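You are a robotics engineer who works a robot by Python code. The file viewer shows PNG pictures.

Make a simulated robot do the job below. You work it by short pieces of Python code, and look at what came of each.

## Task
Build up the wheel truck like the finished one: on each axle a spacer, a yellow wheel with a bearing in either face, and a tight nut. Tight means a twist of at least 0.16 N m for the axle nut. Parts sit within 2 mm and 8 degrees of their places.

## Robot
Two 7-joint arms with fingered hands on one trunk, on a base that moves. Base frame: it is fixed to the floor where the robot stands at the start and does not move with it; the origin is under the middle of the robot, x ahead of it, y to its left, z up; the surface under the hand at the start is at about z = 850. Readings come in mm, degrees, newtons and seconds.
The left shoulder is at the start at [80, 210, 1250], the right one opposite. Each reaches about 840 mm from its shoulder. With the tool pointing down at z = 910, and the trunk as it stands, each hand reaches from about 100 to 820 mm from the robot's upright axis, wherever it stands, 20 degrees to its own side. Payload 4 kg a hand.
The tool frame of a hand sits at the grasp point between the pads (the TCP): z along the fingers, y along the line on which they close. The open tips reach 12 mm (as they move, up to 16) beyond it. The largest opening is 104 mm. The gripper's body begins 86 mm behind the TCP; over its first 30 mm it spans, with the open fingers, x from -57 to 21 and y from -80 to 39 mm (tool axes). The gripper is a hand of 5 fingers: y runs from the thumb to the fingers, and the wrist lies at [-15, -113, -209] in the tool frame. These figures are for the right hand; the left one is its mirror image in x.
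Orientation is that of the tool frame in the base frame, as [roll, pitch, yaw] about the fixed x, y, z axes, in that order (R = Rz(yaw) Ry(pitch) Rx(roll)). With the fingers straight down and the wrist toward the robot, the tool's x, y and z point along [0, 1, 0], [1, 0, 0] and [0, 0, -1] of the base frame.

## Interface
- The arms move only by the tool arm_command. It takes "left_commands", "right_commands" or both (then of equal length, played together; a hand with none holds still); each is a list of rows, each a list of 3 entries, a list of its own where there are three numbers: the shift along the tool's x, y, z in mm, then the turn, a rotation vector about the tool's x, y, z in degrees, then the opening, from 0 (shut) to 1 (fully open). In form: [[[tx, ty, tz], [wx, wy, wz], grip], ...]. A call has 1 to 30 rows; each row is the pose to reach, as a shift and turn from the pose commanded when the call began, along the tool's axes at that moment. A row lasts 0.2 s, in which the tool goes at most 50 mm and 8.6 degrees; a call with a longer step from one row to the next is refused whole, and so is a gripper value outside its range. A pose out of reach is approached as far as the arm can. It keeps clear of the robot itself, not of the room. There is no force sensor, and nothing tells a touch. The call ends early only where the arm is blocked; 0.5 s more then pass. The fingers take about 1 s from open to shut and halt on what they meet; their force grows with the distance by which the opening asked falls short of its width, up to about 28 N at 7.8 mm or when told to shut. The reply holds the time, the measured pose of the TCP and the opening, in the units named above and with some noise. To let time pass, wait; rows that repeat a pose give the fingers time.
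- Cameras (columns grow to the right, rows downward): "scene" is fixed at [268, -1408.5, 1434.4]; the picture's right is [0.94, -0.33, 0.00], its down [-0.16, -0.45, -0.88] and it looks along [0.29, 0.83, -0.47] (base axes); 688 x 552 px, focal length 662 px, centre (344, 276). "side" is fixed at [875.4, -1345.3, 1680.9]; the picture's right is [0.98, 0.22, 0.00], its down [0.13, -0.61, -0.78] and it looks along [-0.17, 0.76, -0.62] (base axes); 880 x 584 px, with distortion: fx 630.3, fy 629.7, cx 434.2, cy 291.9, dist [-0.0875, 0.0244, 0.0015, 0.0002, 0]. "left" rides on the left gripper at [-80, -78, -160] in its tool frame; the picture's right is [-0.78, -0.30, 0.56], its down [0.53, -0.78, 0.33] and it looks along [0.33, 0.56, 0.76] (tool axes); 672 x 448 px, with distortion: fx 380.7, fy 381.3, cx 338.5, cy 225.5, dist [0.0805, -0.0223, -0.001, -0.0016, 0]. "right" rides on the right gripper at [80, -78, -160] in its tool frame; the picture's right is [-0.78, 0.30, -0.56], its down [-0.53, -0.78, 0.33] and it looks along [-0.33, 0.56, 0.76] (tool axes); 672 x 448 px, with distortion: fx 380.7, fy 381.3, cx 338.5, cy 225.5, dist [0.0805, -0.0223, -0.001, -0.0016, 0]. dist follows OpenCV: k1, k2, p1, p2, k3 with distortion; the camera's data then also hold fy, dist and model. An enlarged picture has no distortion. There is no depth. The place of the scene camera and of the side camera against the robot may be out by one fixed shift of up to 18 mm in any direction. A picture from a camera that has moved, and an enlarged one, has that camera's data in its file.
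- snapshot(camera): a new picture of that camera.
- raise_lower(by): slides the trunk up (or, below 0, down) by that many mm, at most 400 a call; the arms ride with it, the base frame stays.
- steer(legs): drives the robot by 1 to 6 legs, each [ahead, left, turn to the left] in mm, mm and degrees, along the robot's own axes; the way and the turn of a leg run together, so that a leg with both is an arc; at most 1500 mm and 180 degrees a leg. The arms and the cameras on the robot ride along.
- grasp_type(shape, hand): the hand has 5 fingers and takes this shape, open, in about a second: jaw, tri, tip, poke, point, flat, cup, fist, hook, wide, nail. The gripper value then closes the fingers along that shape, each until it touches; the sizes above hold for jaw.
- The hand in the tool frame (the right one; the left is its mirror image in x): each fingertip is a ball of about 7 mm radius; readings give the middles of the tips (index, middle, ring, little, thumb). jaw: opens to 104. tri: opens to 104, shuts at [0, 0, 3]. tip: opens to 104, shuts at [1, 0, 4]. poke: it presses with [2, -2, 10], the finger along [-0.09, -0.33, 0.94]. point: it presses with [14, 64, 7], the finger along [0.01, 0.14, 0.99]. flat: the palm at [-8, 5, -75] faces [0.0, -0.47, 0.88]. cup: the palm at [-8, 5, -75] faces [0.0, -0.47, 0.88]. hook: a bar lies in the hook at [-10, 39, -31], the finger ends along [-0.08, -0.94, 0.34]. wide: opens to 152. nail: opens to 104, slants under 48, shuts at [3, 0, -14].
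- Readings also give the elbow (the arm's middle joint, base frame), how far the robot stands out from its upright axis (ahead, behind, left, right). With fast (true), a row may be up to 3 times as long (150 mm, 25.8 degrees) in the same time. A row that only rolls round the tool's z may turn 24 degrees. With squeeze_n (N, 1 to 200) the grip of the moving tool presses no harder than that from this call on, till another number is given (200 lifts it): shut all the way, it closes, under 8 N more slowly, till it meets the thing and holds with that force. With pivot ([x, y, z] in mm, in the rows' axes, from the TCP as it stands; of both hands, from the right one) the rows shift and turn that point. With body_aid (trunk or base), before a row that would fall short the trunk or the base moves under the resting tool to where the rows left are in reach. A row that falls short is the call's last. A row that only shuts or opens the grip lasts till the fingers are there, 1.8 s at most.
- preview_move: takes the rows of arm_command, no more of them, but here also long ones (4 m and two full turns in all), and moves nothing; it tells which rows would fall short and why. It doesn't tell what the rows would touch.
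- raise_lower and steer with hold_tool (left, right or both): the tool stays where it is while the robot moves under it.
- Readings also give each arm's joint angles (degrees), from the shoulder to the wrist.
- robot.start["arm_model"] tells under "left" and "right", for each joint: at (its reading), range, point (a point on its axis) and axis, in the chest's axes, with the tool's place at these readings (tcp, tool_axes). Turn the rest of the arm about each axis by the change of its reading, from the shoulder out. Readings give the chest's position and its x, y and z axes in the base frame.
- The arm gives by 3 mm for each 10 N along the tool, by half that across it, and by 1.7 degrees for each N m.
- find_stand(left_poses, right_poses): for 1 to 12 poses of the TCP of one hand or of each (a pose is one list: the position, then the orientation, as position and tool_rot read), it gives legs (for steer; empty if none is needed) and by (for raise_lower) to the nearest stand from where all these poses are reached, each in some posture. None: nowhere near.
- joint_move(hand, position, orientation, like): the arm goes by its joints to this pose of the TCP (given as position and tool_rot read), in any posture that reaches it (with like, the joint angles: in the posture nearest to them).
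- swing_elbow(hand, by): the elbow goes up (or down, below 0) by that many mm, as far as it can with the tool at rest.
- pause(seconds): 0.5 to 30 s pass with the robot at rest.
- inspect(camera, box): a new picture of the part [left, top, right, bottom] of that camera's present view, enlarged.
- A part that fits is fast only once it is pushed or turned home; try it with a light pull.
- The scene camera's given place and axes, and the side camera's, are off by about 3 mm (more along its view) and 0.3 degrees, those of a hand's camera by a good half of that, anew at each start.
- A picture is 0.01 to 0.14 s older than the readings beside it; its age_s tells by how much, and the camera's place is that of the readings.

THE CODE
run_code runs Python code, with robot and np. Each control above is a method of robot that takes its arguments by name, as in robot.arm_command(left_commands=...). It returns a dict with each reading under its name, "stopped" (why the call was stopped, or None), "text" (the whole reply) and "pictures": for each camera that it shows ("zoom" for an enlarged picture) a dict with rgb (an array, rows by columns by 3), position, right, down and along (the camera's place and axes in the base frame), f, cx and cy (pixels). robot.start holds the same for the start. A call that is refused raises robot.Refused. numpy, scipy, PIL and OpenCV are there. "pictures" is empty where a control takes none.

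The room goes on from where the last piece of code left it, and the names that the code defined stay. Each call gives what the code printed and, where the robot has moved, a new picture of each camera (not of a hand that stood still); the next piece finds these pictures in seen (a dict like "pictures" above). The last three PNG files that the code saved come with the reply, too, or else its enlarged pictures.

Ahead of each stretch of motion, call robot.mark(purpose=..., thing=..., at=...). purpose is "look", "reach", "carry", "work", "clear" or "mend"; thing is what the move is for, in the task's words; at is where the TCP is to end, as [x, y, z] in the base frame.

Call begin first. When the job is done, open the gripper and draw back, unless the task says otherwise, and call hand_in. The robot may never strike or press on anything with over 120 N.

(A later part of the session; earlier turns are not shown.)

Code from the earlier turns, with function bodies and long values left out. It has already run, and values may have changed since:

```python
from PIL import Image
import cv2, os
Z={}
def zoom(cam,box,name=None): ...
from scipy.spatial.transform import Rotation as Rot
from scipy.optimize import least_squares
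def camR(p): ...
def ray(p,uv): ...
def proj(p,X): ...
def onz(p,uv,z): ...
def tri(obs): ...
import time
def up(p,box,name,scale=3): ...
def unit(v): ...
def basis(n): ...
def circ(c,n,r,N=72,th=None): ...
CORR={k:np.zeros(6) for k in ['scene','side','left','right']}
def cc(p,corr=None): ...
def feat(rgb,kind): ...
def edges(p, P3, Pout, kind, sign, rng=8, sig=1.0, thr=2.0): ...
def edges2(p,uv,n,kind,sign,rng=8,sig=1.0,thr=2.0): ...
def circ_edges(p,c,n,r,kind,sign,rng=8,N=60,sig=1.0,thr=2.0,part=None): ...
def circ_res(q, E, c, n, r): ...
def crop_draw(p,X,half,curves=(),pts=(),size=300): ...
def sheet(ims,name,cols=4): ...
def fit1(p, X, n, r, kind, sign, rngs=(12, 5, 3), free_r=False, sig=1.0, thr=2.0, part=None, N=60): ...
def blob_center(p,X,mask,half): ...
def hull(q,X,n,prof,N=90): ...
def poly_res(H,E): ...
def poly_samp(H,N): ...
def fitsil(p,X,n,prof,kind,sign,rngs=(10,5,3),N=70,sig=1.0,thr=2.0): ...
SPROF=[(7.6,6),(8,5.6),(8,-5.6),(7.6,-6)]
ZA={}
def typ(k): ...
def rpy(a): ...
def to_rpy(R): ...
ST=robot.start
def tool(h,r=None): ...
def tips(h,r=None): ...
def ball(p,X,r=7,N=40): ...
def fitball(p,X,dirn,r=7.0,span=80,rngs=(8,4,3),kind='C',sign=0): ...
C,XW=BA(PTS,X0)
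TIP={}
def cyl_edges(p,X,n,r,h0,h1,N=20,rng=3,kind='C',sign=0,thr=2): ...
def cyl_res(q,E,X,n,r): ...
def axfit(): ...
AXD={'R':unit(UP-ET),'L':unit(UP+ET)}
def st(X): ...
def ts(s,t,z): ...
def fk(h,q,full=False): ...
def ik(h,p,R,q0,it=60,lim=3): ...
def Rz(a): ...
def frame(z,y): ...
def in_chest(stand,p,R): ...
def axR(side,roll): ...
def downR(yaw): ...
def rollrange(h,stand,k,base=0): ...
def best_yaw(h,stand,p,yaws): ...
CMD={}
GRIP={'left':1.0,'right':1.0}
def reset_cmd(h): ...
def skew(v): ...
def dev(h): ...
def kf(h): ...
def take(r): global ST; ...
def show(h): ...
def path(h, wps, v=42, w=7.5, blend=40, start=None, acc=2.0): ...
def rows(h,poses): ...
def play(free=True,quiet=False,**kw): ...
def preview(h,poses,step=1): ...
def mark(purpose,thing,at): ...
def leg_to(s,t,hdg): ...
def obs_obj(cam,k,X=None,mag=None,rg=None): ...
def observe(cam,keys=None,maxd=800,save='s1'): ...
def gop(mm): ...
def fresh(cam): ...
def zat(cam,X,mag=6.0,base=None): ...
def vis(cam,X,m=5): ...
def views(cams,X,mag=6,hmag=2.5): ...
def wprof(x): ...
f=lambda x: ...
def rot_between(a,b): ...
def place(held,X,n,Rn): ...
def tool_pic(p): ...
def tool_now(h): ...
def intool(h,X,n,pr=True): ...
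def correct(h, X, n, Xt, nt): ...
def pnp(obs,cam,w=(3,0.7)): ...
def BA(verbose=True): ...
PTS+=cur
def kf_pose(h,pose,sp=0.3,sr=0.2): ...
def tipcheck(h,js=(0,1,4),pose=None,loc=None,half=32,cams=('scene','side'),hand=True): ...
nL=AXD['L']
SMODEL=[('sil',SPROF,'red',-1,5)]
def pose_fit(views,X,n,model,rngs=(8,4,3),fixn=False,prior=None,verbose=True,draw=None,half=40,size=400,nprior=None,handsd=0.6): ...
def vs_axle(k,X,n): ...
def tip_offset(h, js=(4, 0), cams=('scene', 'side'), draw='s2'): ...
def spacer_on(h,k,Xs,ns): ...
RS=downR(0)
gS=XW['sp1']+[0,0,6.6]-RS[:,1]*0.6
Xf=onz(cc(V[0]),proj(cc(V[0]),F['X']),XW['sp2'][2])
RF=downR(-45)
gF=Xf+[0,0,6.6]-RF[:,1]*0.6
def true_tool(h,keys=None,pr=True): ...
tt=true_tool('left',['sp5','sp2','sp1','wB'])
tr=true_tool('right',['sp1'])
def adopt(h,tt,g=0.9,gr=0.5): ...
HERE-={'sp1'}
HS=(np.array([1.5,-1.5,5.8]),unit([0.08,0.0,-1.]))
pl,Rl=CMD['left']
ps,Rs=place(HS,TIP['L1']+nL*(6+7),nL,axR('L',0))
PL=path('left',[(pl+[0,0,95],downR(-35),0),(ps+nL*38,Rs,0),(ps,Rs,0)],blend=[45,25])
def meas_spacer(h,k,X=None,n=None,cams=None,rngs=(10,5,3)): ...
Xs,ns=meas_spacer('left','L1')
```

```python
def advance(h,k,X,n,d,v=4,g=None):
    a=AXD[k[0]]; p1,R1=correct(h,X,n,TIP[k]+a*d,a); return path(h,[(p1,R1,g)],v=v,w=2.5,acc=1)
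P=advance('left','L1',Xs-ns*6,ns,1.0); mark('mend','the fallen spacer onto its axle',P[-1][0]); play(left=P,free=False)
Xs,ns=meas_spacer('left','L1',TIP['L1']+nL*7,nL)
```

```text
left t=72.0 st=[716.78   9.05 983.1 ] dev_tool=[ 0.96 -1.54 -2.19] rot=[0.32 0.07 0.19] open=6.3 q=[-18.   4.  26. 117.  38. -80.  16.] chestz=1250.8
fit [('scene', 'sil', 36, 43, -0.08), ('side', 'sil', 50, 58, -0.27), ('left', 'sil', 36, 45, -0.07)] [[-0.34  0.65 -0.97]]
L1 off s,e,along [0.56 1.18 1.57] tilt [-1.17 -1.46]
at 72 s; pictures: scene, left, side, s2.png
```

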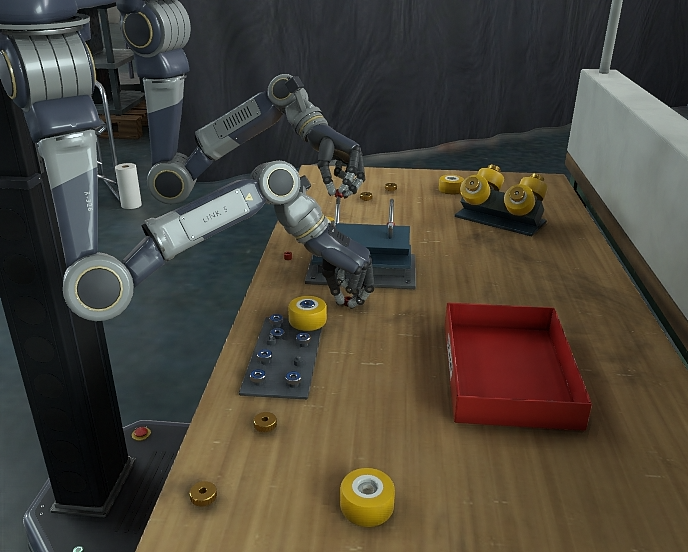

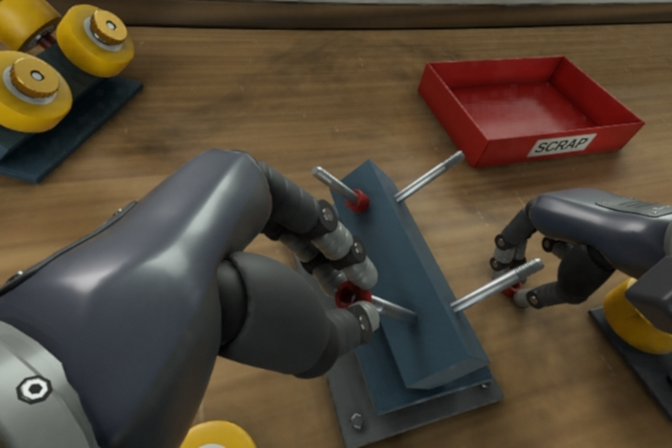

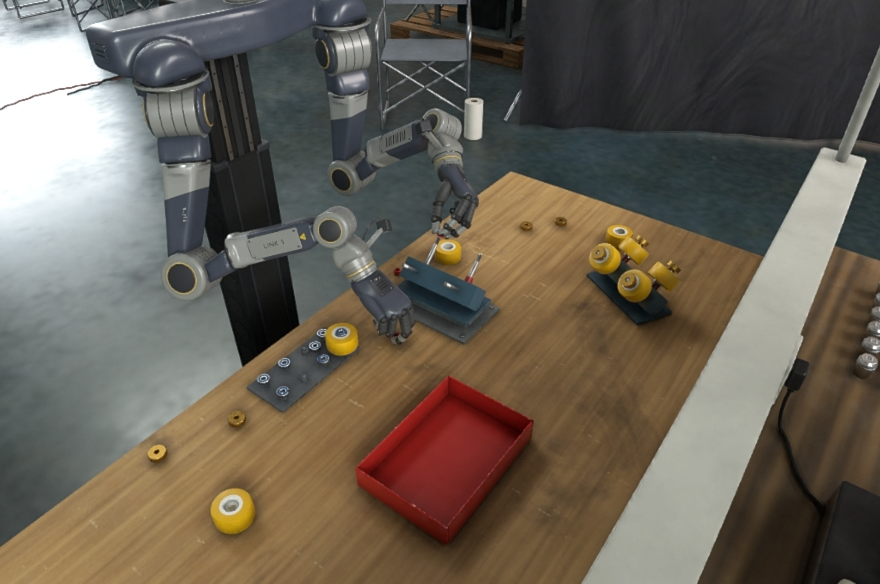

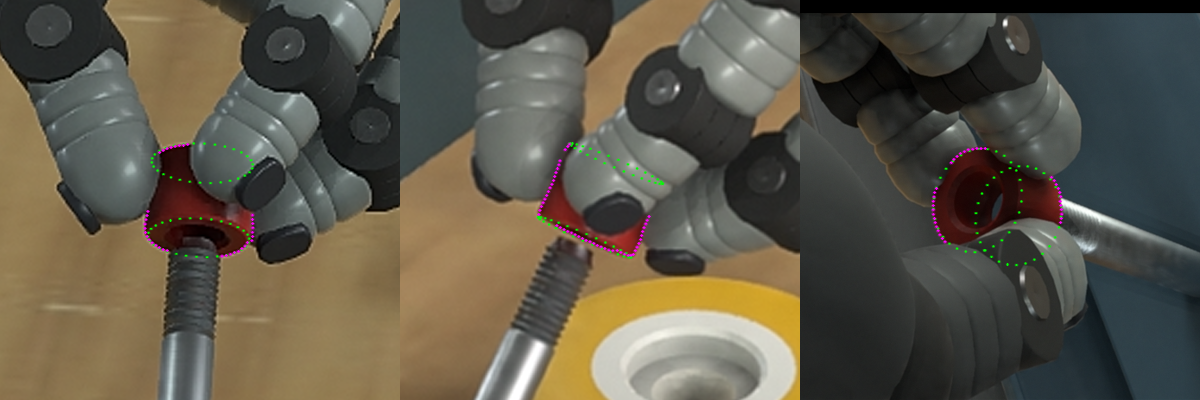

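```python
def enter(h,k,X,n,d=-4,g=None,fixtilt=True):
    a=AXD[k[0]]; d0=(X-TIP[k])@a; p1,R1=correct(h,X,n if fixtilt else a,TIP[k]+a*min(d0,max(d0-1,0.8)),a); d1=min(d0,max(d0-1,0.8)); g=GRIP[h] if g is None else g
    N=int(np.ceil((d1-d)/1.8)); return [(p1,R1,g)]+[(p1-a*(d1-d)*u,R1,g) for u in np.arange(1,N+1)/N]
P=enter('left','L1',Xs-ns*6,ns,fixtilt=False); mark('mend','the fallen spacer onto its axle',P[-1][0]); play(left=P,free=False)
Xs,ns=meas_spacer('left','L1',TIP['L1']+nL*2,nL)
```

```text
left t=73.0 st=[717.1    4.92 980.4 ] dev_tool=[ 1.13 -0.65 -2.93] rot=[ 0.32 -0.13  0.19] open=6.3 q=[-19.   4.  26. 117.  38. -79.  16.] chestz=1250.8
fit [('scene', 'sil', 35, 40, -0.07), ('side', 'sil', 47, 58, -0.26), ('left', 'sil', 36, 47, -0.06)] [[ 0.78  0.54 -0.49]]
L1 off s,e,along [ 0.04  0.23 -3.26] tilt [-0.14 -1.96]
at 73 s; pictures: scene, left, side, s2.png
```

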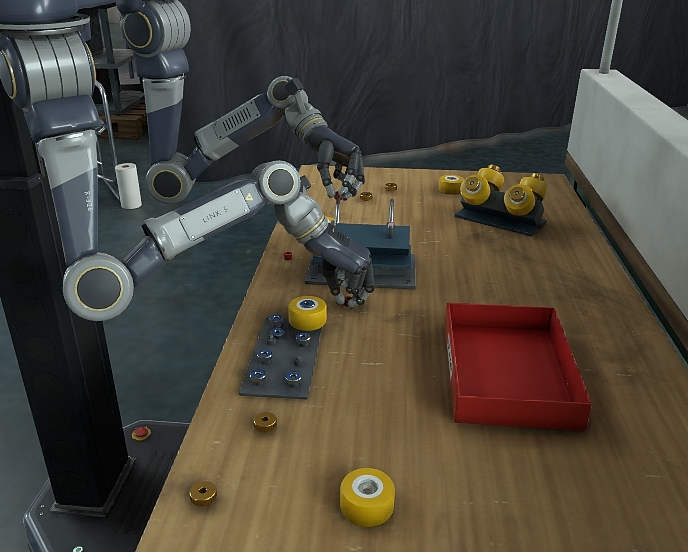

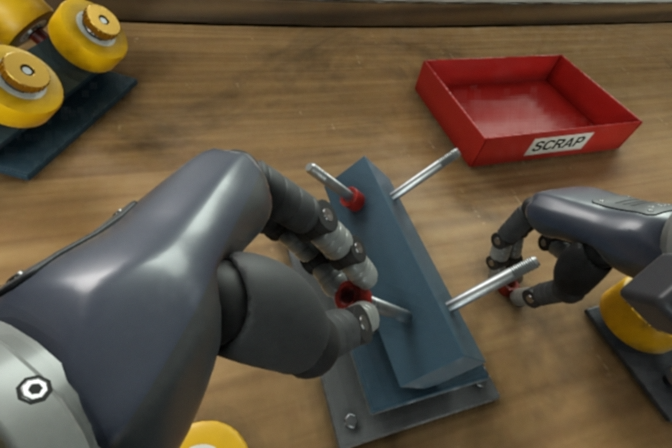

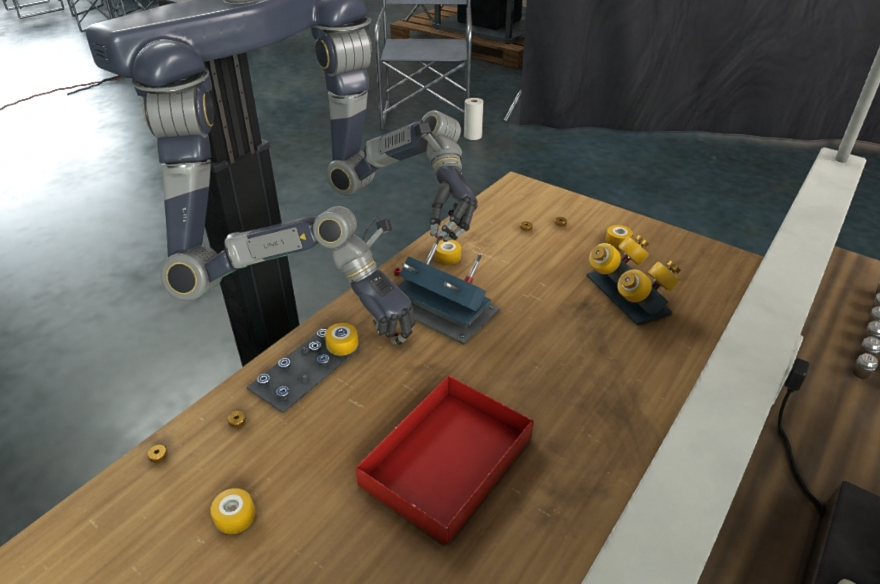

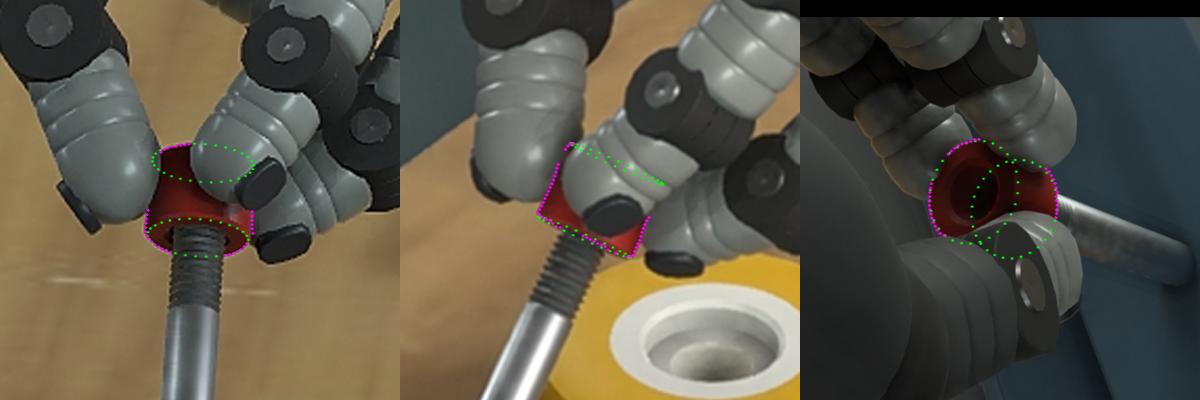

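```python
pl,Rl=CMD['left']; P=path('left',[(pl-nL*55,Rl,0)],v=14); P+=[(P[-1][0],Rl,0.26)]
mark('mend','the fallen spacer onto its axle',P[-1][0]); play(left=P,free=False)
sheet(tipcheck('left',js=(),half=45),'s2',3)
print({k:st(v) for k,v in TIP.items()})
def truck_lines(x):
    sc,tc,zr,hd_,hl,bl,bw,bz,pl_,pw,pz=x; L={}
    for nm,t,z in[('ridge',tc,zr),('sideR',tc-hd_,zr-hd_),('sideL',tc+hd_,zr-hd_)]: L[nm]=(ts(sc-hl,t,z),ts(sc+hl,t,z))
    for e,s in(('n',sc-hl),('f',sc+hl)):
        for d,sg in(('R',-1),('L',1)): L['end'+e+d]=(ts(s,tc,zr),ts(s,tc+sg*hd_,zr-hd_))
    for nm,l,w,z in[('base',bl,bw,bz),('blue',pl_,pw,pz)]:
        for d,sg in(('R',-1),('L',1)): L[nm+d]=(ts(sc-l,tc+sg*w,z),ts(sc+l,tc+sg*w,z))
        for d,sg in(('n',-1),('f',1)): L[nm+d]=(ts(sc+sg*l,tc-w,z),ts(sc+sg*l,tc+w,z))
    return L
TX=np.array([st(TIP['R1'])[0]+50,(st(TIP['R1'])[1]+st(TIP['L1'])[1])/2,945,31,85,100,63,855.6,90,45,887.6])
def draw_lines(p,L,corr=None):
    im=p['rgb'].copy(); q=cc(p,corr)
    for a,b in L.values():
        for uv in proj(q,a+np.outer(np.linspace(0,1,int(np.linalg.norm(b-a)/3)),b-a)): 
            if np.abs(uv).max()<3000: cv2.circle(im,(int((uv[0]-.5)*16),int((uv[1]-.5)*16)),10,(0,255,0),-1,cv2.LINE_AA,4)
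    return im
Z['a2']['cam']='side'; Z['b1']['cam']='scene'; Z['c3']['cam']='right'
Image.fromarray(draw_lines(Z['a2'],truck_lines(TX))).save('s1.png'); Image.fromarray(draw_lines(Z['b1'],truck_lines(TX))).save('s3.png')
```

```text
left t=75.7 st=[716.79 -34.37 940.  ] dev_tool=[ 1.91 -0.98 -1.58] rot=[ 0.32 -0.13  0.19] open=27.4 q=[-24.  -1.  20. 112.  34. -66.  19.] chestz=1250.8
{'R1': array([ 717.73, -117.92,  972.3 ]), 'R2': array([ 817.87, -117.8 ,  972.31]), 'L1': array([717.53,  -0.79, 972.31]), 'L2': array([817.67,  -0.67, 972.31])}
at 76 s; pictures: scene, left, side, s2.png, s1.png, s3.png
```

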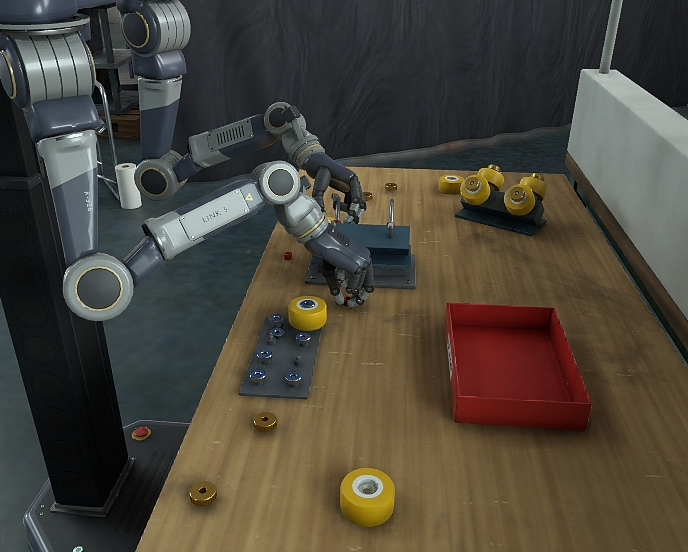

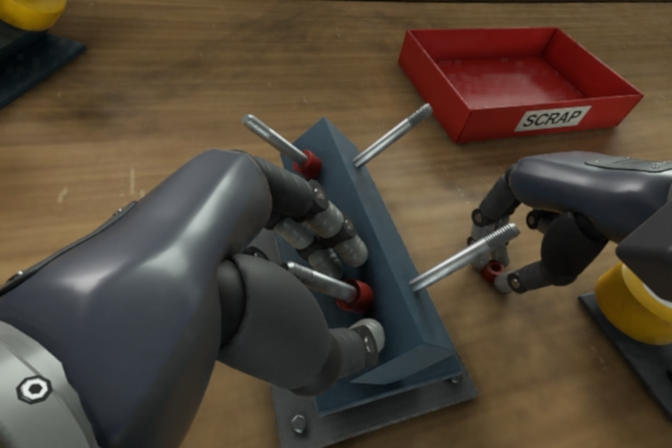

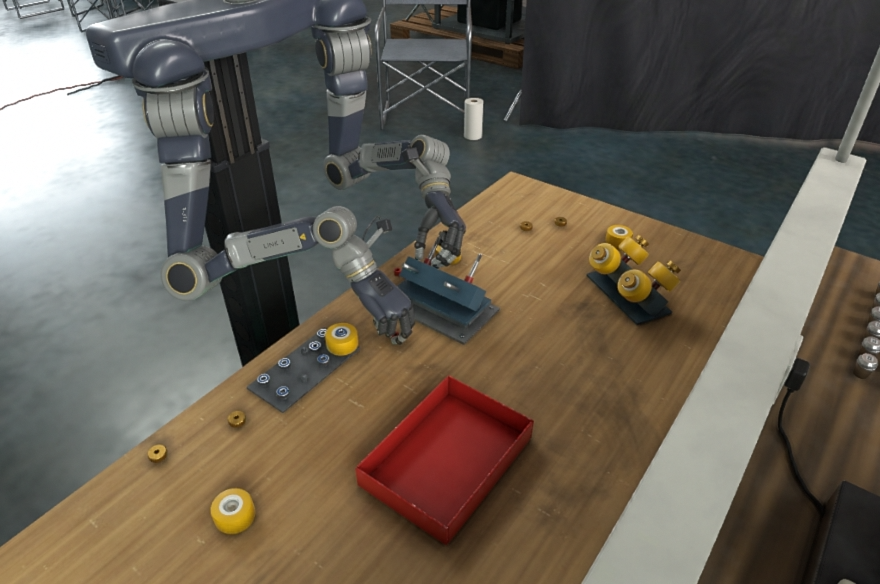

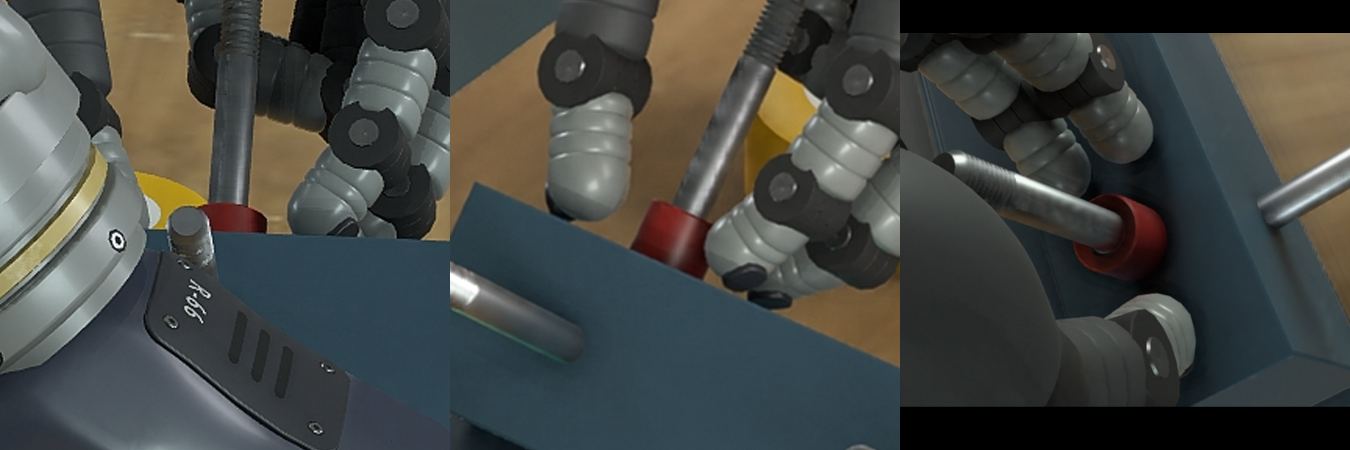

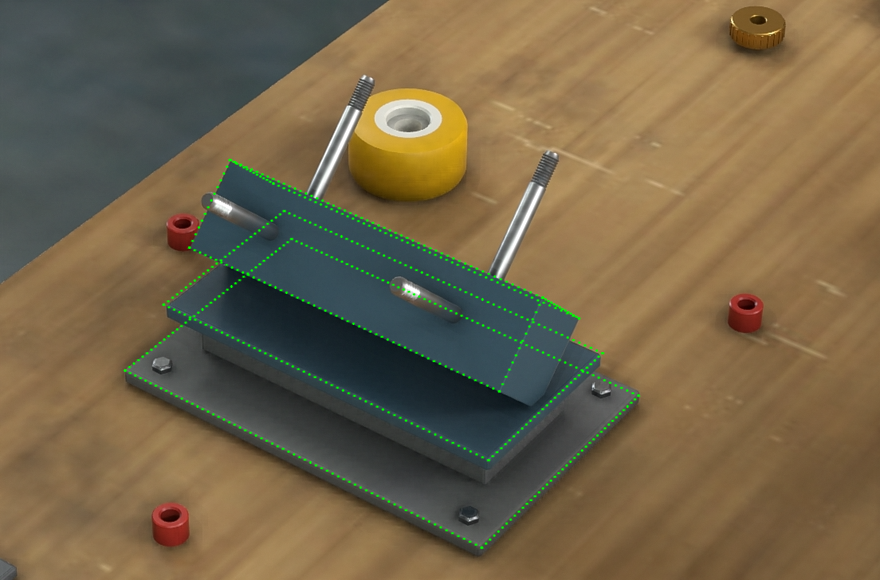

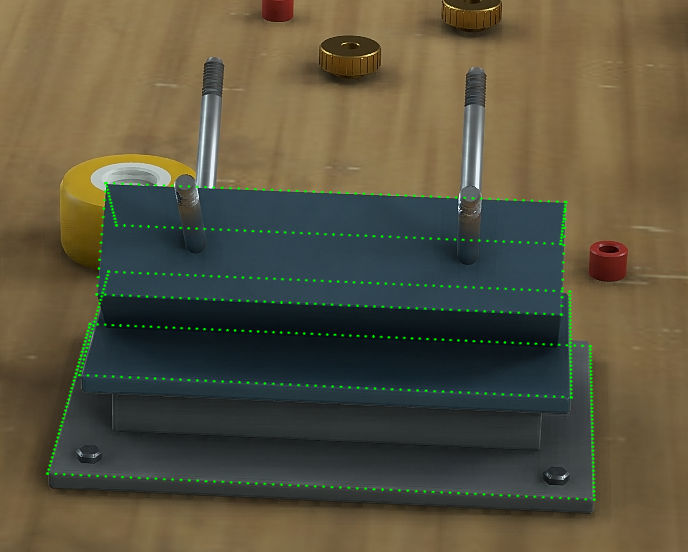

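```python
def line_edges(p,a,b,rng,corr=None,step=2.0,thr=2.0):
    q=cc(p,corr); L=np.linalg.norm(b-a); P=a+np.outer(np.linspace(2/L,1-2/L,max(4,int(L/step))),b-a)
    P=P[(P-q['position'])@q['along']>30]
    if len(P)<3: return np.zeros((0,2))
    uv=proj(q,P); t=proj(q,P+unit(b-a)*0.5)-uv; t/=np.linalg.norm(t,axis=1)[:,None]
    return edges2(p,uv,np.stack([t[:,1],-t[:,0]],1),'C',0,rng,1.0,thr)[0]
def rays(q,E):
    d=np.c_[(E[:,0]-q['cx'])/q['f'],(E[:,1]-q['cy'])/q['f'],np.ones(len(E))]@camR(q); return d/np.linalg.norm(d,axis=1)[:,None]
def line_res(q,E,a,b,r=0):
    w=np.cross(unit(b-a),rays(q,E)); w/=np.linalg.norm(w,axis=1)[:,None]; d=w@(q['position']-a)
    return d if r==0 else np.abs(d)-r
use=[(Z['b1'],['ridge','sideR','endnR','endfR']),(Z['a2'],['sideR','endnR','endfR','endfL'])]
for k in('R1','R2'): use+=[(ZA[k,'scene'],['ridge','sideR','endnR','endfR']),(ZA[k,'side'],['sideR','endnR','endfR'])]
for rg in(5,3):
    dat=[(cc(p),nm,line_edges(p,*truck_lines(TX)[nm],rg)) for p,ns_ in use for nm in ns_]; dat=[d for d in dat if len(d[2])>3]
    f=lambda x:np.concatenate([line_res(q,E,*truck_lines(np.r_[x,TX[5:]])[nm]) for q,nm,E in dat])
    s=least_squares(f,TX[:5],loss='cauchy',f_scale=0.1); TX[:5]=s.x; print(TX[:5],np.median(np.abs(s.fun)),len(s.fun))
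TL={k:v for k,v in truck_lines(TX).items() if k[:3] in('rid','sid','end')}
BARE={k:(-46,-17) for k in TIP}   # stretch of plain shank that shows
def locate(h,pics=None,objs=(),draw='s3',sd=1.0,pr=True,lines=True):
    # correction of this shot's camera pose from the truck's edges (and loose parts)
    fresh(h); x=np.zeros(6); ob=[]
    if objs:
        n0=len(PTS); observe(h,objs); ob=PTS[n0:]; del PTS[n0:]
    if pics is None:
        pics=[zat(h,X,2.5) for X in(ts(715,TX[1],945),ts(820,TX[1],945)) if vis(h,X,-60)]
    for rg in(3.0,1.2,0.6):
        dat=[]
        for p in pics:
            q=cc(p,CORR[h]+x); s=q['f']/np.linalg.norm(q['position']-ts(768,TX[1],945)); r_=max(2.5,rg*s)
            if lines:
                for nm,(a,b) in TL.items():
                    E=line_edges(p,a,b,r_,CORR[h]+x,2.0,1.5)
                    if len(E)>3: dat.append((p,nm,a,b,0,E))
            for k,hh in BARE.items():
                n=AXD[k[0]]; P=TIP[k]+np.outer(np.linspace(*hh,14),n); Es=[]
                for sg in(1,-1):
                    w=np.cross(n,P-q['position']); w=sg*w/np.linalg.norm(w,axis=1)[:,None]
                    uv=proj(q,P+w*3.95); nn=proj(q,P+w*5)-uv; nn/=np.linalg.norm(nn,axis=1)[:,None]
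                    Es.append(edges2(p,uv,nn,'yel',0,r_,1.0,2.5)[0])
                E=np.vstack(Es)
                if len(E)>3: dat.append((p,k,TIP[k],TIP[k]+n,3.95,E))
        def f(y):
            r=[line_res(cc(p,CORR[h]+y),E,a,b,r_)/(0.08 if r_==0 else 0.12) for p,nm,a,b,r_,E in dat]
            r+=[(proj(cc(p,CORR[h]+y),XW[k])-uv)*np.linalg.norm(XW[k]-p['position'])/p['f']/0.03 for k,p,uv in ob]
            return np.r_[np.concatenate(r),y[:3]/sd,y[3:]/0.05]
        if rg==3.0:
            starts=[x]+[np.r_[a_,b_,0,0,0,0] for a_,b_ in((1.2,0),(-1.2,0),(0,1.2),(0,-1.2))]
            sol=min([least_squares(f,x0,loss='cauchy',f_scale=3.0,max_nfev=15) for x0 in starts],key=lambda s:s.cost)
        else: sol=least_squares(f,x,loss='cauchy',f_scale=1.5)
        x=sol.x
    sdv=np.sqrt(np.diag(np.linalg.inv(sol.jac.T@sol.jac))); ims=[]; cnt={}
    for p in pics:
        im=p['rgb'].copy()
        for pp,nm,a,b,r_,E in dat:
            if pp is not p: continue
            r=line_res(cc(p,CORR[h]+x),E,a,b,r_); m=np.abs(r)<0.2; cnt[nm]=cnt.get(nm,0)+int(m.sum())
            for uv in E[m]: cv2.circle(im,(int((uv[0]-.5)*16),int((uv[1]-.5)*16)),24,(255,0,255),-1,cv2.LINE_AA,4)
        ims.append(im)
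    if draw: sheet(ims,draw,len(ims))
    p=pics[0]; a,b=tool_pic(p); q=cc(p,CORR[h]+x); q0=cc(p); T=camR(q).T@camR(q0); tt=(q['position']+T@(a-q0['position']),T@b)
    if pr: print(h,'shot',x,'sd',sdv[:3],cnt,'true-cmd',st(tt[0]-CMD[h][0]))
    return x,tt
def shot(p,x):
    # a copy of a hand picture with its pose corrected, to be used like a fixed camera's
    q=cc(p,CORR[p['cam']]+x); q['hand']=p['cam']; q['cam']='done'; return q
CORR['done']=np.zeros(6)
x,tt=locate('left'); pz=shot(zat('left',TIP['L1']-nL*30,3),x)
sheet([crop_draw(shot(zat('left',TIP[k],4),x),TIP[k],50,[circ(TIP[k],AXD[k[0]],2.8,20),circ(TIP[k]-AXD[k[0]]*2,AXD[k[0]],4,20)],[],300) for k in TIP],'s1',4)
```

```text
[767.66 -59.5  944.7   30.97  84.72] 0.04458906991717409 916
[767.66 -59.5  944.7   30.97  84.72] 0.046954021051691025 916
left shot [ 0.96  1.06 -0.33  0.27 -0.12  0.05] sd [0.11 0.2  0.12] {'ridge': 94, 'sideR': 69, 'sideL': 24, 'endnR': 21, 'R1': 11, 'L1': 8, 'endfR': 17, 'endfL': 16, 'R2': 6, 'L2': 12} true-cmd [-1.65  0.74 -1.27]
at 76 s; pictures: s3.png, s1.png
```

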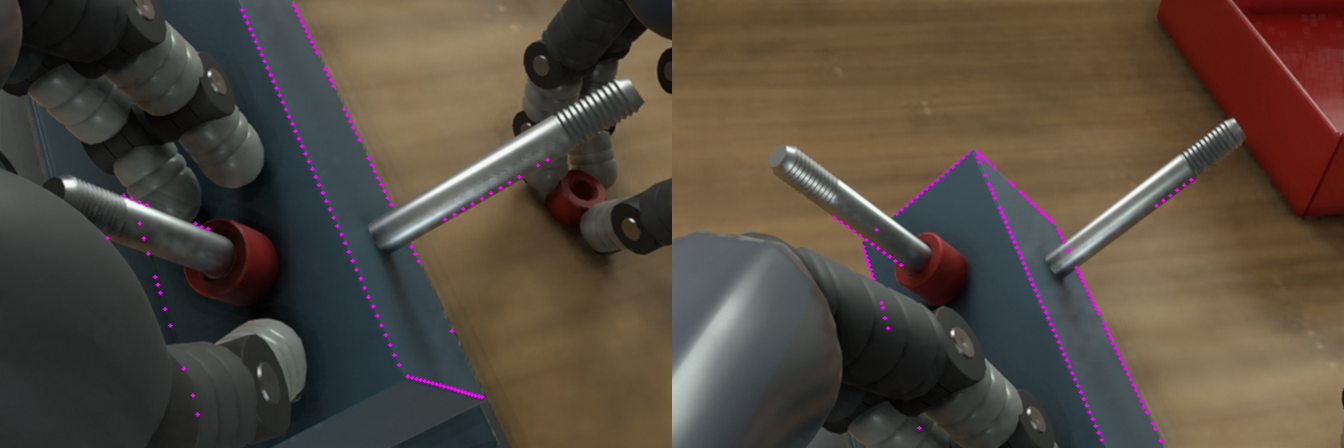

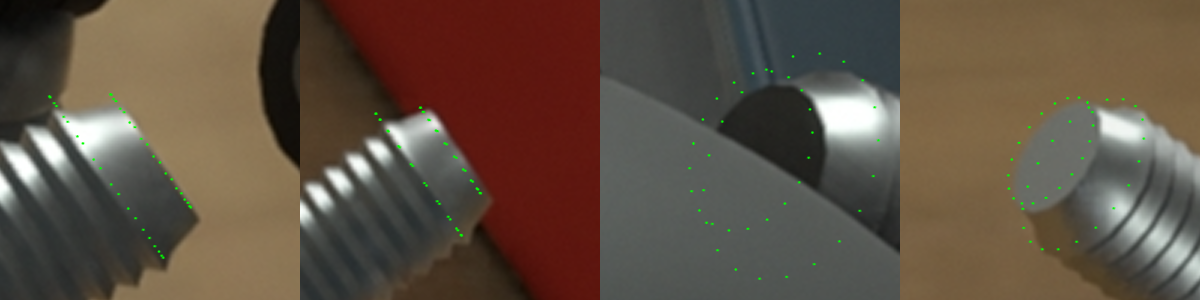

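```python
TX[:5]=[767.7,-59.3,944.87,31.11,85.0]
TL={k:v for k,v in truck_lines(TX).items() if k[:3] in('rid','sid','end')}
TIPPROF=[(2.8,0),(3.95,-2),(3.95,-8)]; TIPVIS=set(TIP)
def locate(h,pics=None,objs=(),draw='s3',sd=1.0,pr=True,lines=True,skip=()):
    fresh(h); x=np.zeros(6); ob=[]
    if objs:
        n0=len(PTS); observe(h,objs); ob=PTS[n0:]; del PTS[n0:]
    if pics is None:
        pics=[zat(h,X,2.2) for X in(ts(712,TX[1],950),ts(822,TX[1],950)) if vis(h,X,-60)]
    for rg in(3.0,1.2,0.7,0.5):
        dat=[]
        for p in pics:
            q=cc(p,CORR[h]+x); s=q['f']/np.linalg.norm(q['position']-ts(768,TX[1],945)); r_=max(2.5,rg*s)
            if lines:
                for nm,(a,b) in TL.items():
                    E=line_edges(p,a,b,r_,CORR[h]+x,3.0,1.5)
                    if len(E)>3: dat.append((p,nm,a,b,0,E))
            for k,hh in BARE.items():
                n=AXD[k[0]]; P=TIP[k]+np.outer(np.linspace(*hh,14),n); Es=[]
                for sg in(1,-1):
                    w=np.cross(n,P-q['position']); w=sg*w/np.linalg.norm(w,axis=1)[:,None]
                    uv=proj(q,P+w*3.95); nn=proj(q,P+w*5)-uv; nn/=np.linalg.norm(nn,axis=1)[:,None]
                    Es.append(edges2(p,uv,nn,'C',0,r_,1.0,2.5)[0])
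                E=np.vstack(Es)
                if len(E)>3: dat.append((p,k,TIP[k],TIP[k]+n,3.95,E))
            for k in TIPVIS-set(skip):
                n=AXD[k[0]]; uv,nn=poly_samp(hull(q,TIP[k],n,TIPPROF,40),50); ax=unit(proj(q,TIP[k]+n)-proj(q,TIP[k])); m=nn@ax>0.25
                E=edges2(p,uv[m],nn[m],'C',0,r_,1.0,3)[0]
                if len(E)>3: dat.append((p,'t'+k,TIP[k],n,-1,E))
        def res(y,d):
            p,nm,a,b,r_,E=d; q=cc(p,CORR[h]+y)
            return line_res(q,E,a,b,r_) if r_>=0 else poly_res(hull(q,a,b,TIPPROF,40),E)*((a-q['position'])@q['along'])/q['f']
        def f(y):
            r=[res(y,d)/0.1 for d in dat]
            r+=[(proj(cc(p,CORR[h]+y),XW[k])-uv)*np.linalg.norm(XW[k]-p['position'])/p['f']/0.03 for k,p,uv in ob]
            r=np.concatenate(r); c=3.0 if rg>2 else 1.5; r=np.sign(r)*c*np.sqrt(np.log1p((r/c)**2))*0.5
            return np.r_[r,y[:3]/sd,y[3:]/0.07]
        sol=least_squares(f,x,max_nfev=25); x=sol.x
    sdv=np.sqrt(np.diag(np.linalg.inv(sol.jac.T@sol.jac))); ims=[]; cnt={}
    for p in pics:
        im=p['rgb'].copy()
        for d in dat:
            if d[0] is not p: continue
            m=np.abs(res(x,d))<0.2; cnt[d[1]]=cnt.get(d[1],0)+int(m.sum())
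            for uv in d[5][m]: cv2.circle(im,(int((uv[0]-.5)*16),int((uv[1]-.5)*16)),20,(255,0,255),-1,cv2.LINE_AA,4)
        ims.append(im)
    if draw: sheet(ims,draw,len(ims))
    p=pics[0]; a,b=tool_pic(p); q=cc(p,CORR[h]+x); q0=cc(p); T=camR(q).T@camR(q0); tt=(q['position']+T@(a-q0['position']),T@b)
    if pr: print(h,'shot',x,'sd',sdv[:3],{k:v for k,v in cnt.items() if v},'true-cmd',st(tt[0]-CMD[h][0]))
    return x,tt
t0=time.time(); x,tt=locate('left'); print(time.time()-t0)
sheet([crop_draw(shot(zat('left',TIP[k],4),x),TIP[k],50,[circ(TIP[k],AXD[k[0]],2.8,20),circ(TIP[k]-AXD[k[0]]*2,AXD[k[0]],4,20)],[],300) for k in TIP],'s1',4)
```

```text
left shot [ 0.24  0.24 -0.37  0.17 -0.02 -0.03] sd [0.13 0.13 0.1 ] {'ridge': 59, 'sideR': 50, 'sideL': 18, 'endnR': 3, 'endnL': 13, 'R1': 16, 'L1': 26, 'tR1': 11, 'tL1': 6, 'endfR': 14, 'endfL': 9, 'R2': 15, 'L2': 27, 'tR2': 6, 'tL2': 14} true-cmd [-1.24  1.01 -0.93]
7.482584476470947
at 76 s; pictures: s3.png, s1.png
```

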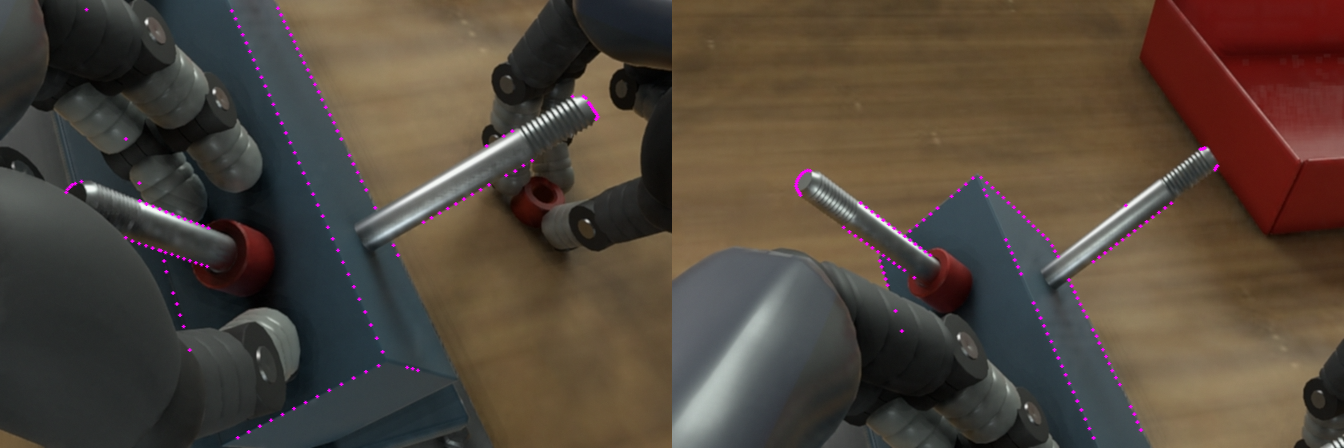

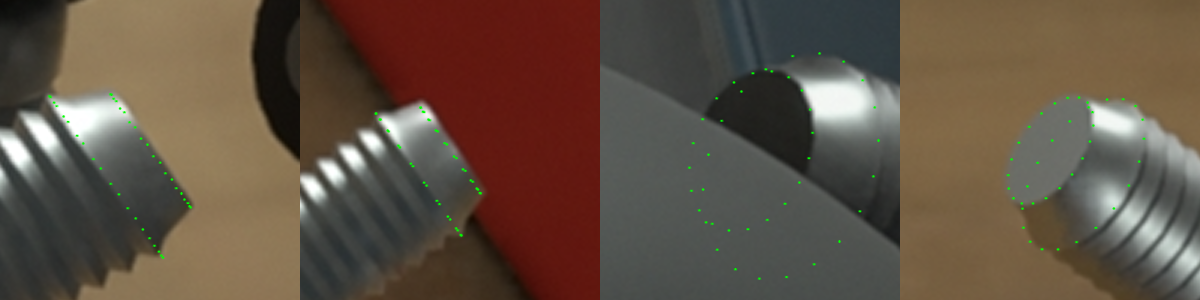

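```python
adopt('left',tt); BARE['L1']=BARE['L2']=(-44,-17)
nR=AXD['R']; pl,Rl=CMD['left']; pr,Rr_=CMD['right']
PL=path('left',[(pl+nL*95,Rl,0.30)],v=30)
HS=(np.array([1.5,1.5,5.8]),unit([0.03,0.02,-1.]))
ps,Rs=place(HS,TIP['R2']+nR*(6+8),nR,axR('R',0))
PR=path('right',[(pr+[0,0,70],Rr_,0),(ps+nR*42,Rs,0),(ps,Rs,0)],blend=[40,25])
print(np.array([st(a[0]) for a in PR]))
mark('carry','spacer to the far right axle',ps); play(left=PL,right=PR)
xr,tr=locate('right',draw='s1'); xl,tl=locate('left')
p,R=tr; X=p+R@HS[0]
V=[shot(zat('right',X,4),xr),shot(zat('left',X,6),xl)]+views(['scene','side'],X)
Xs,ns=pose_fit(V,X,R@HS[1],SMODEL,rngs=(10,5,3),draw='s2',half=30,size=340); vs_axle('R2',Xs-ns*6,ns)
```

```text
[[ 750.89 -190.71  872.38]
 [ 751.39 -190.5   903.1 ]
 [ 760.14 -186.74  937.98]
 [ 770.51 -182.28  956.53]
 [ 780.87 -177.83  970.03]
 [ 791.23 -173.38  983.13]
 [ 801.6  -168.91  996.22]
 [ 811.96 -160.6  1005.46]
 [ 816.25 -140.17  992.31]
 [ 816.25 -132.92  985.07]]
left t=78.1 st=[ 717.52   31.53 1006.5 ] dev_tool=[ 0.24  0.86 -0.15] rot=[ 0.25 -0.1   0.09] open=30.0 q=[-14.   9.  28. 118.  40. -89.  14.] chestz=1250.7
right t=78.1 st=[ 814.67 -133.    984.5 ] dev_tool=[-0.45 -1.59  0.3 ] rot=[-0.22 -0.21 -0.21] open=8.3 q=[ 39.  28. -50.  96.  48. -61.  32.] chestz=1250.7
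right shot [-0.64 -0.52 -0.44  0.   -0.12 -0.05] sd [0.2  0.2  0.17] {'ridge': 22, 'sideR': 11, 'sideL': 61, 'endfR': 27, 'endfL': 28, 'R2': 34, 'L2': 21, 'tL2': 20, 'tL1': 9, 'tR2': 4} true-cmd [-1.89  1.76 -1.55]
left shot [-0.21  0.87 -1.57  0.1   0.05 -0.07] sd [0.18 0.18 0.1 ] {'ridge': 65, 'sideR': 78, 'sideL': 67, 'endnR': 2, 'endnL': 13, 'R1': 14, 'L1': 24, 'tR1': 22, 'tL1': 11, 'endfR': 13, 'endfL': 12, 'R2': 14, 'L2': 19, 'tR2': 8, 'tL2': 9} true-cmd [-0.24  0.8  -0.72]
fit [('done', 'sil', 55, 63, -0.22), ('done', 'sil', 48, 59, -0.58)] []
R2 off s,e,along [-3.69  1.47  7.88] tilt [ 1.06 -5.4 ]
at 78 s; pictures: scene, right, left, side, s1.png, s3.png, s2.png
```

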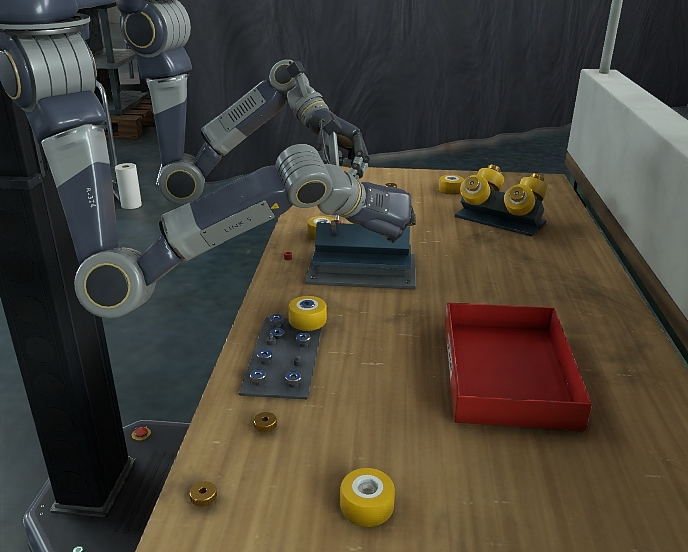

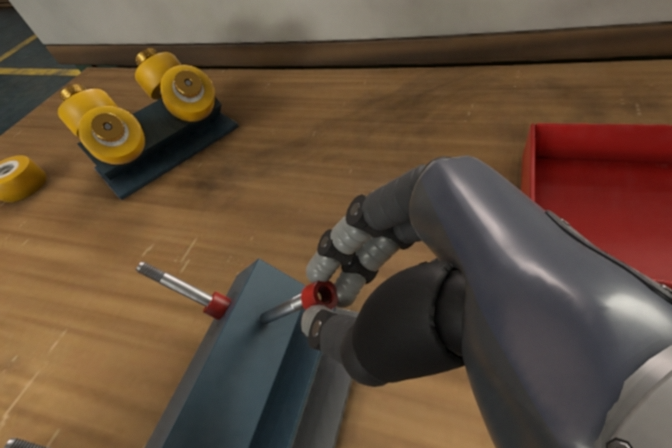

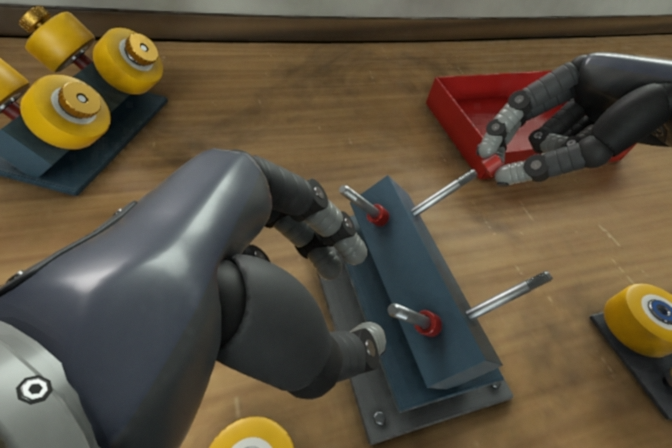

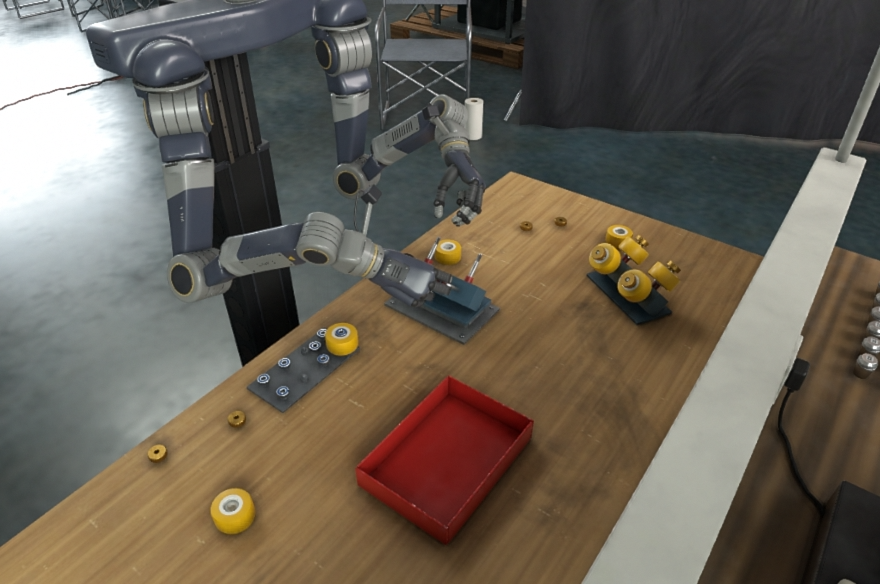

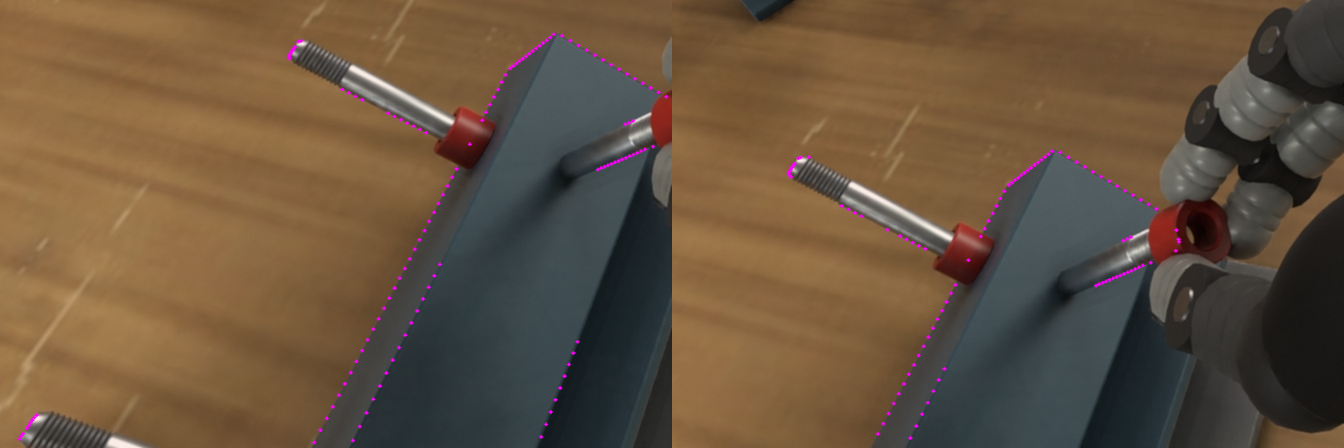

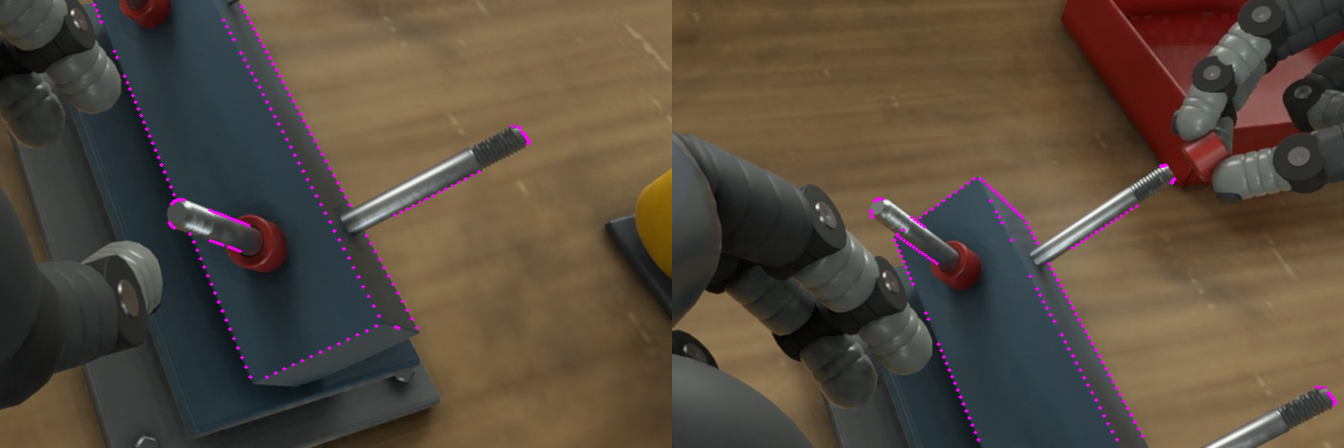

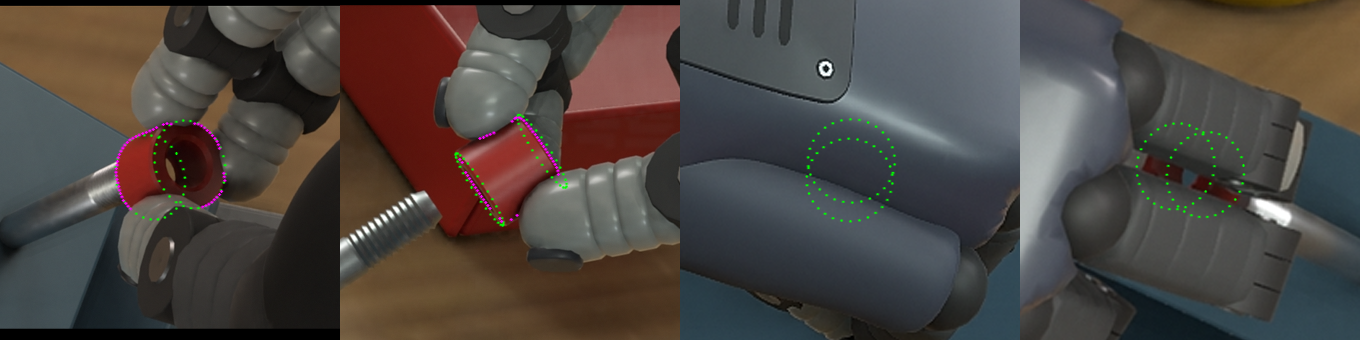

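```python
SMODELC=[('sil',SPROF,'C',0,2.0)]
Xs,ns=pose_fit(V[:2],Xs,ns,SMODELC,rngs=(4,3,2),draw='s2',half=22,size=500); vs_axle('R2',Xs-ns*6,ns); print(tr[1].T@(Xs-tr[0]),tr[1].T@ns)
```

```text
fit [('done', 'sil', 56, 67, -0.15), ('done', 'sil', 37, 58, -0.05)] []
R2 off s,e,along [-3.48  1.12  7.71] tilt [ 0.23 -2.55]
[2.32 0.62 3.57] [-0.02  0.02 -1.  ]
at 78 s; pictures: s2.png
```

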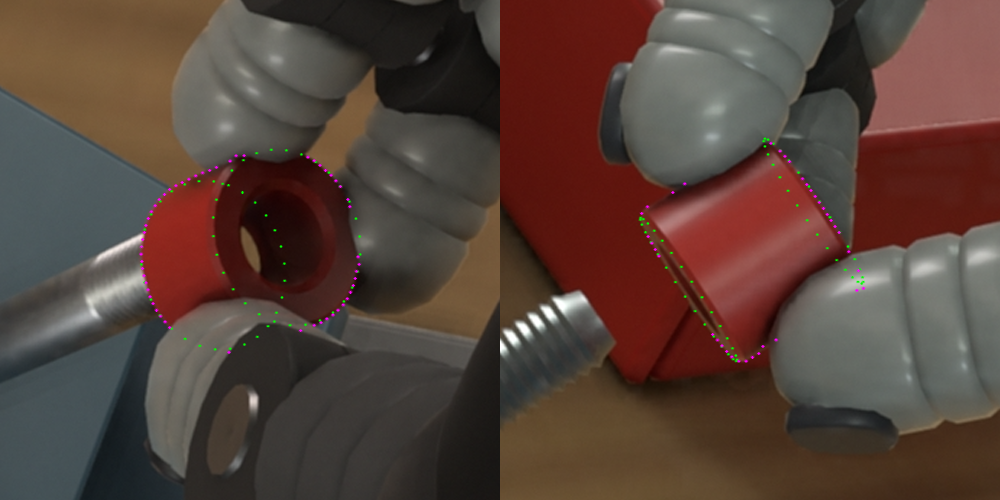

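```python
def meas_R(k,X,n,model,half=22,other=True,hm=4,om=6,rngs=(6,3,2),fixed=(),**kw):
    xr,tr=locate('right',draw=None,skip=[k]); V=[shot(zat('right',X,hm),xr)]
    if other: xl,tl=locate('left',draw=None); V.append(shot(zat('left',X,om),xl))
    V+=views(fixed,X)
    X,n=pose_fit(V,X,n,model,rngs=rngs,draw='s2',half=half,size=450,**kw); print('in tool',tr[1].T@(X-tr[0]),tr[1].T@n); return X,n,tr
P=advance('right','R2',Xs-ns*6,ns,1.3); mark('carry','spacer onto the far right axle',P[-1][0]); play(right=P,free=False)
Xs,ns,tr=meas_R('R2',TIP['R2']+nR*7.3,nR,SMODELC); vs_axle('R2',Xs-ns*6,ns)
```

```text
right t=79.0 st=[ 818.88 -127.48  981.1 ] dev_tool=[ 1.68 -0.17  0.14] rot=[-0.04 -0.22  0.02] open=8.3 q=[ 37.  30. -50.  95.  45. -61.  34.] chestz=1250.7
right shot [-0.95  0.16 -0.73  0.01 -0.08 -0.04] sd [0.28 0.27 0.28] {'ridge': 4, 'sideR': 2, 'sideL': 24, 'endfR': 13, 'endfL': 14, 'R2': 18, 'L2': 11, 'tL2': 5} true-cmd [-1.07  2.44 -0.48]
left shot [-0.12  0.79 -1.41  0.09  0.04 -0.07] sd [0.18 0.18 0.1 ] {'ridge': 60, 'sideR': 78, 'sideL': 64, 'endnR': 8, 'endnL': 13, 'R1': 14, 'L1': 24, 'tR1': 21, 'tL1': 13, 'endfR': 13, 'endfL': 10, 'R2': 14, 'L2': 19, 'tR2': 6, 'tL2': 7} true-cmd [-0.2   0.56 -0.8 ]
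fit [('done', 'sil', 55, 66, -0.15), ('done', 'sil', 38, 58, -0.28)] []
in tool [2.28 0.63 3.61] [-0.02  0.01 -1.  ]
R2 off s,e,along [0.89 1.31 1.54] tilt [-0.72 -0.02]
at 79 s; pictures: scene, right, side, s2.png
```

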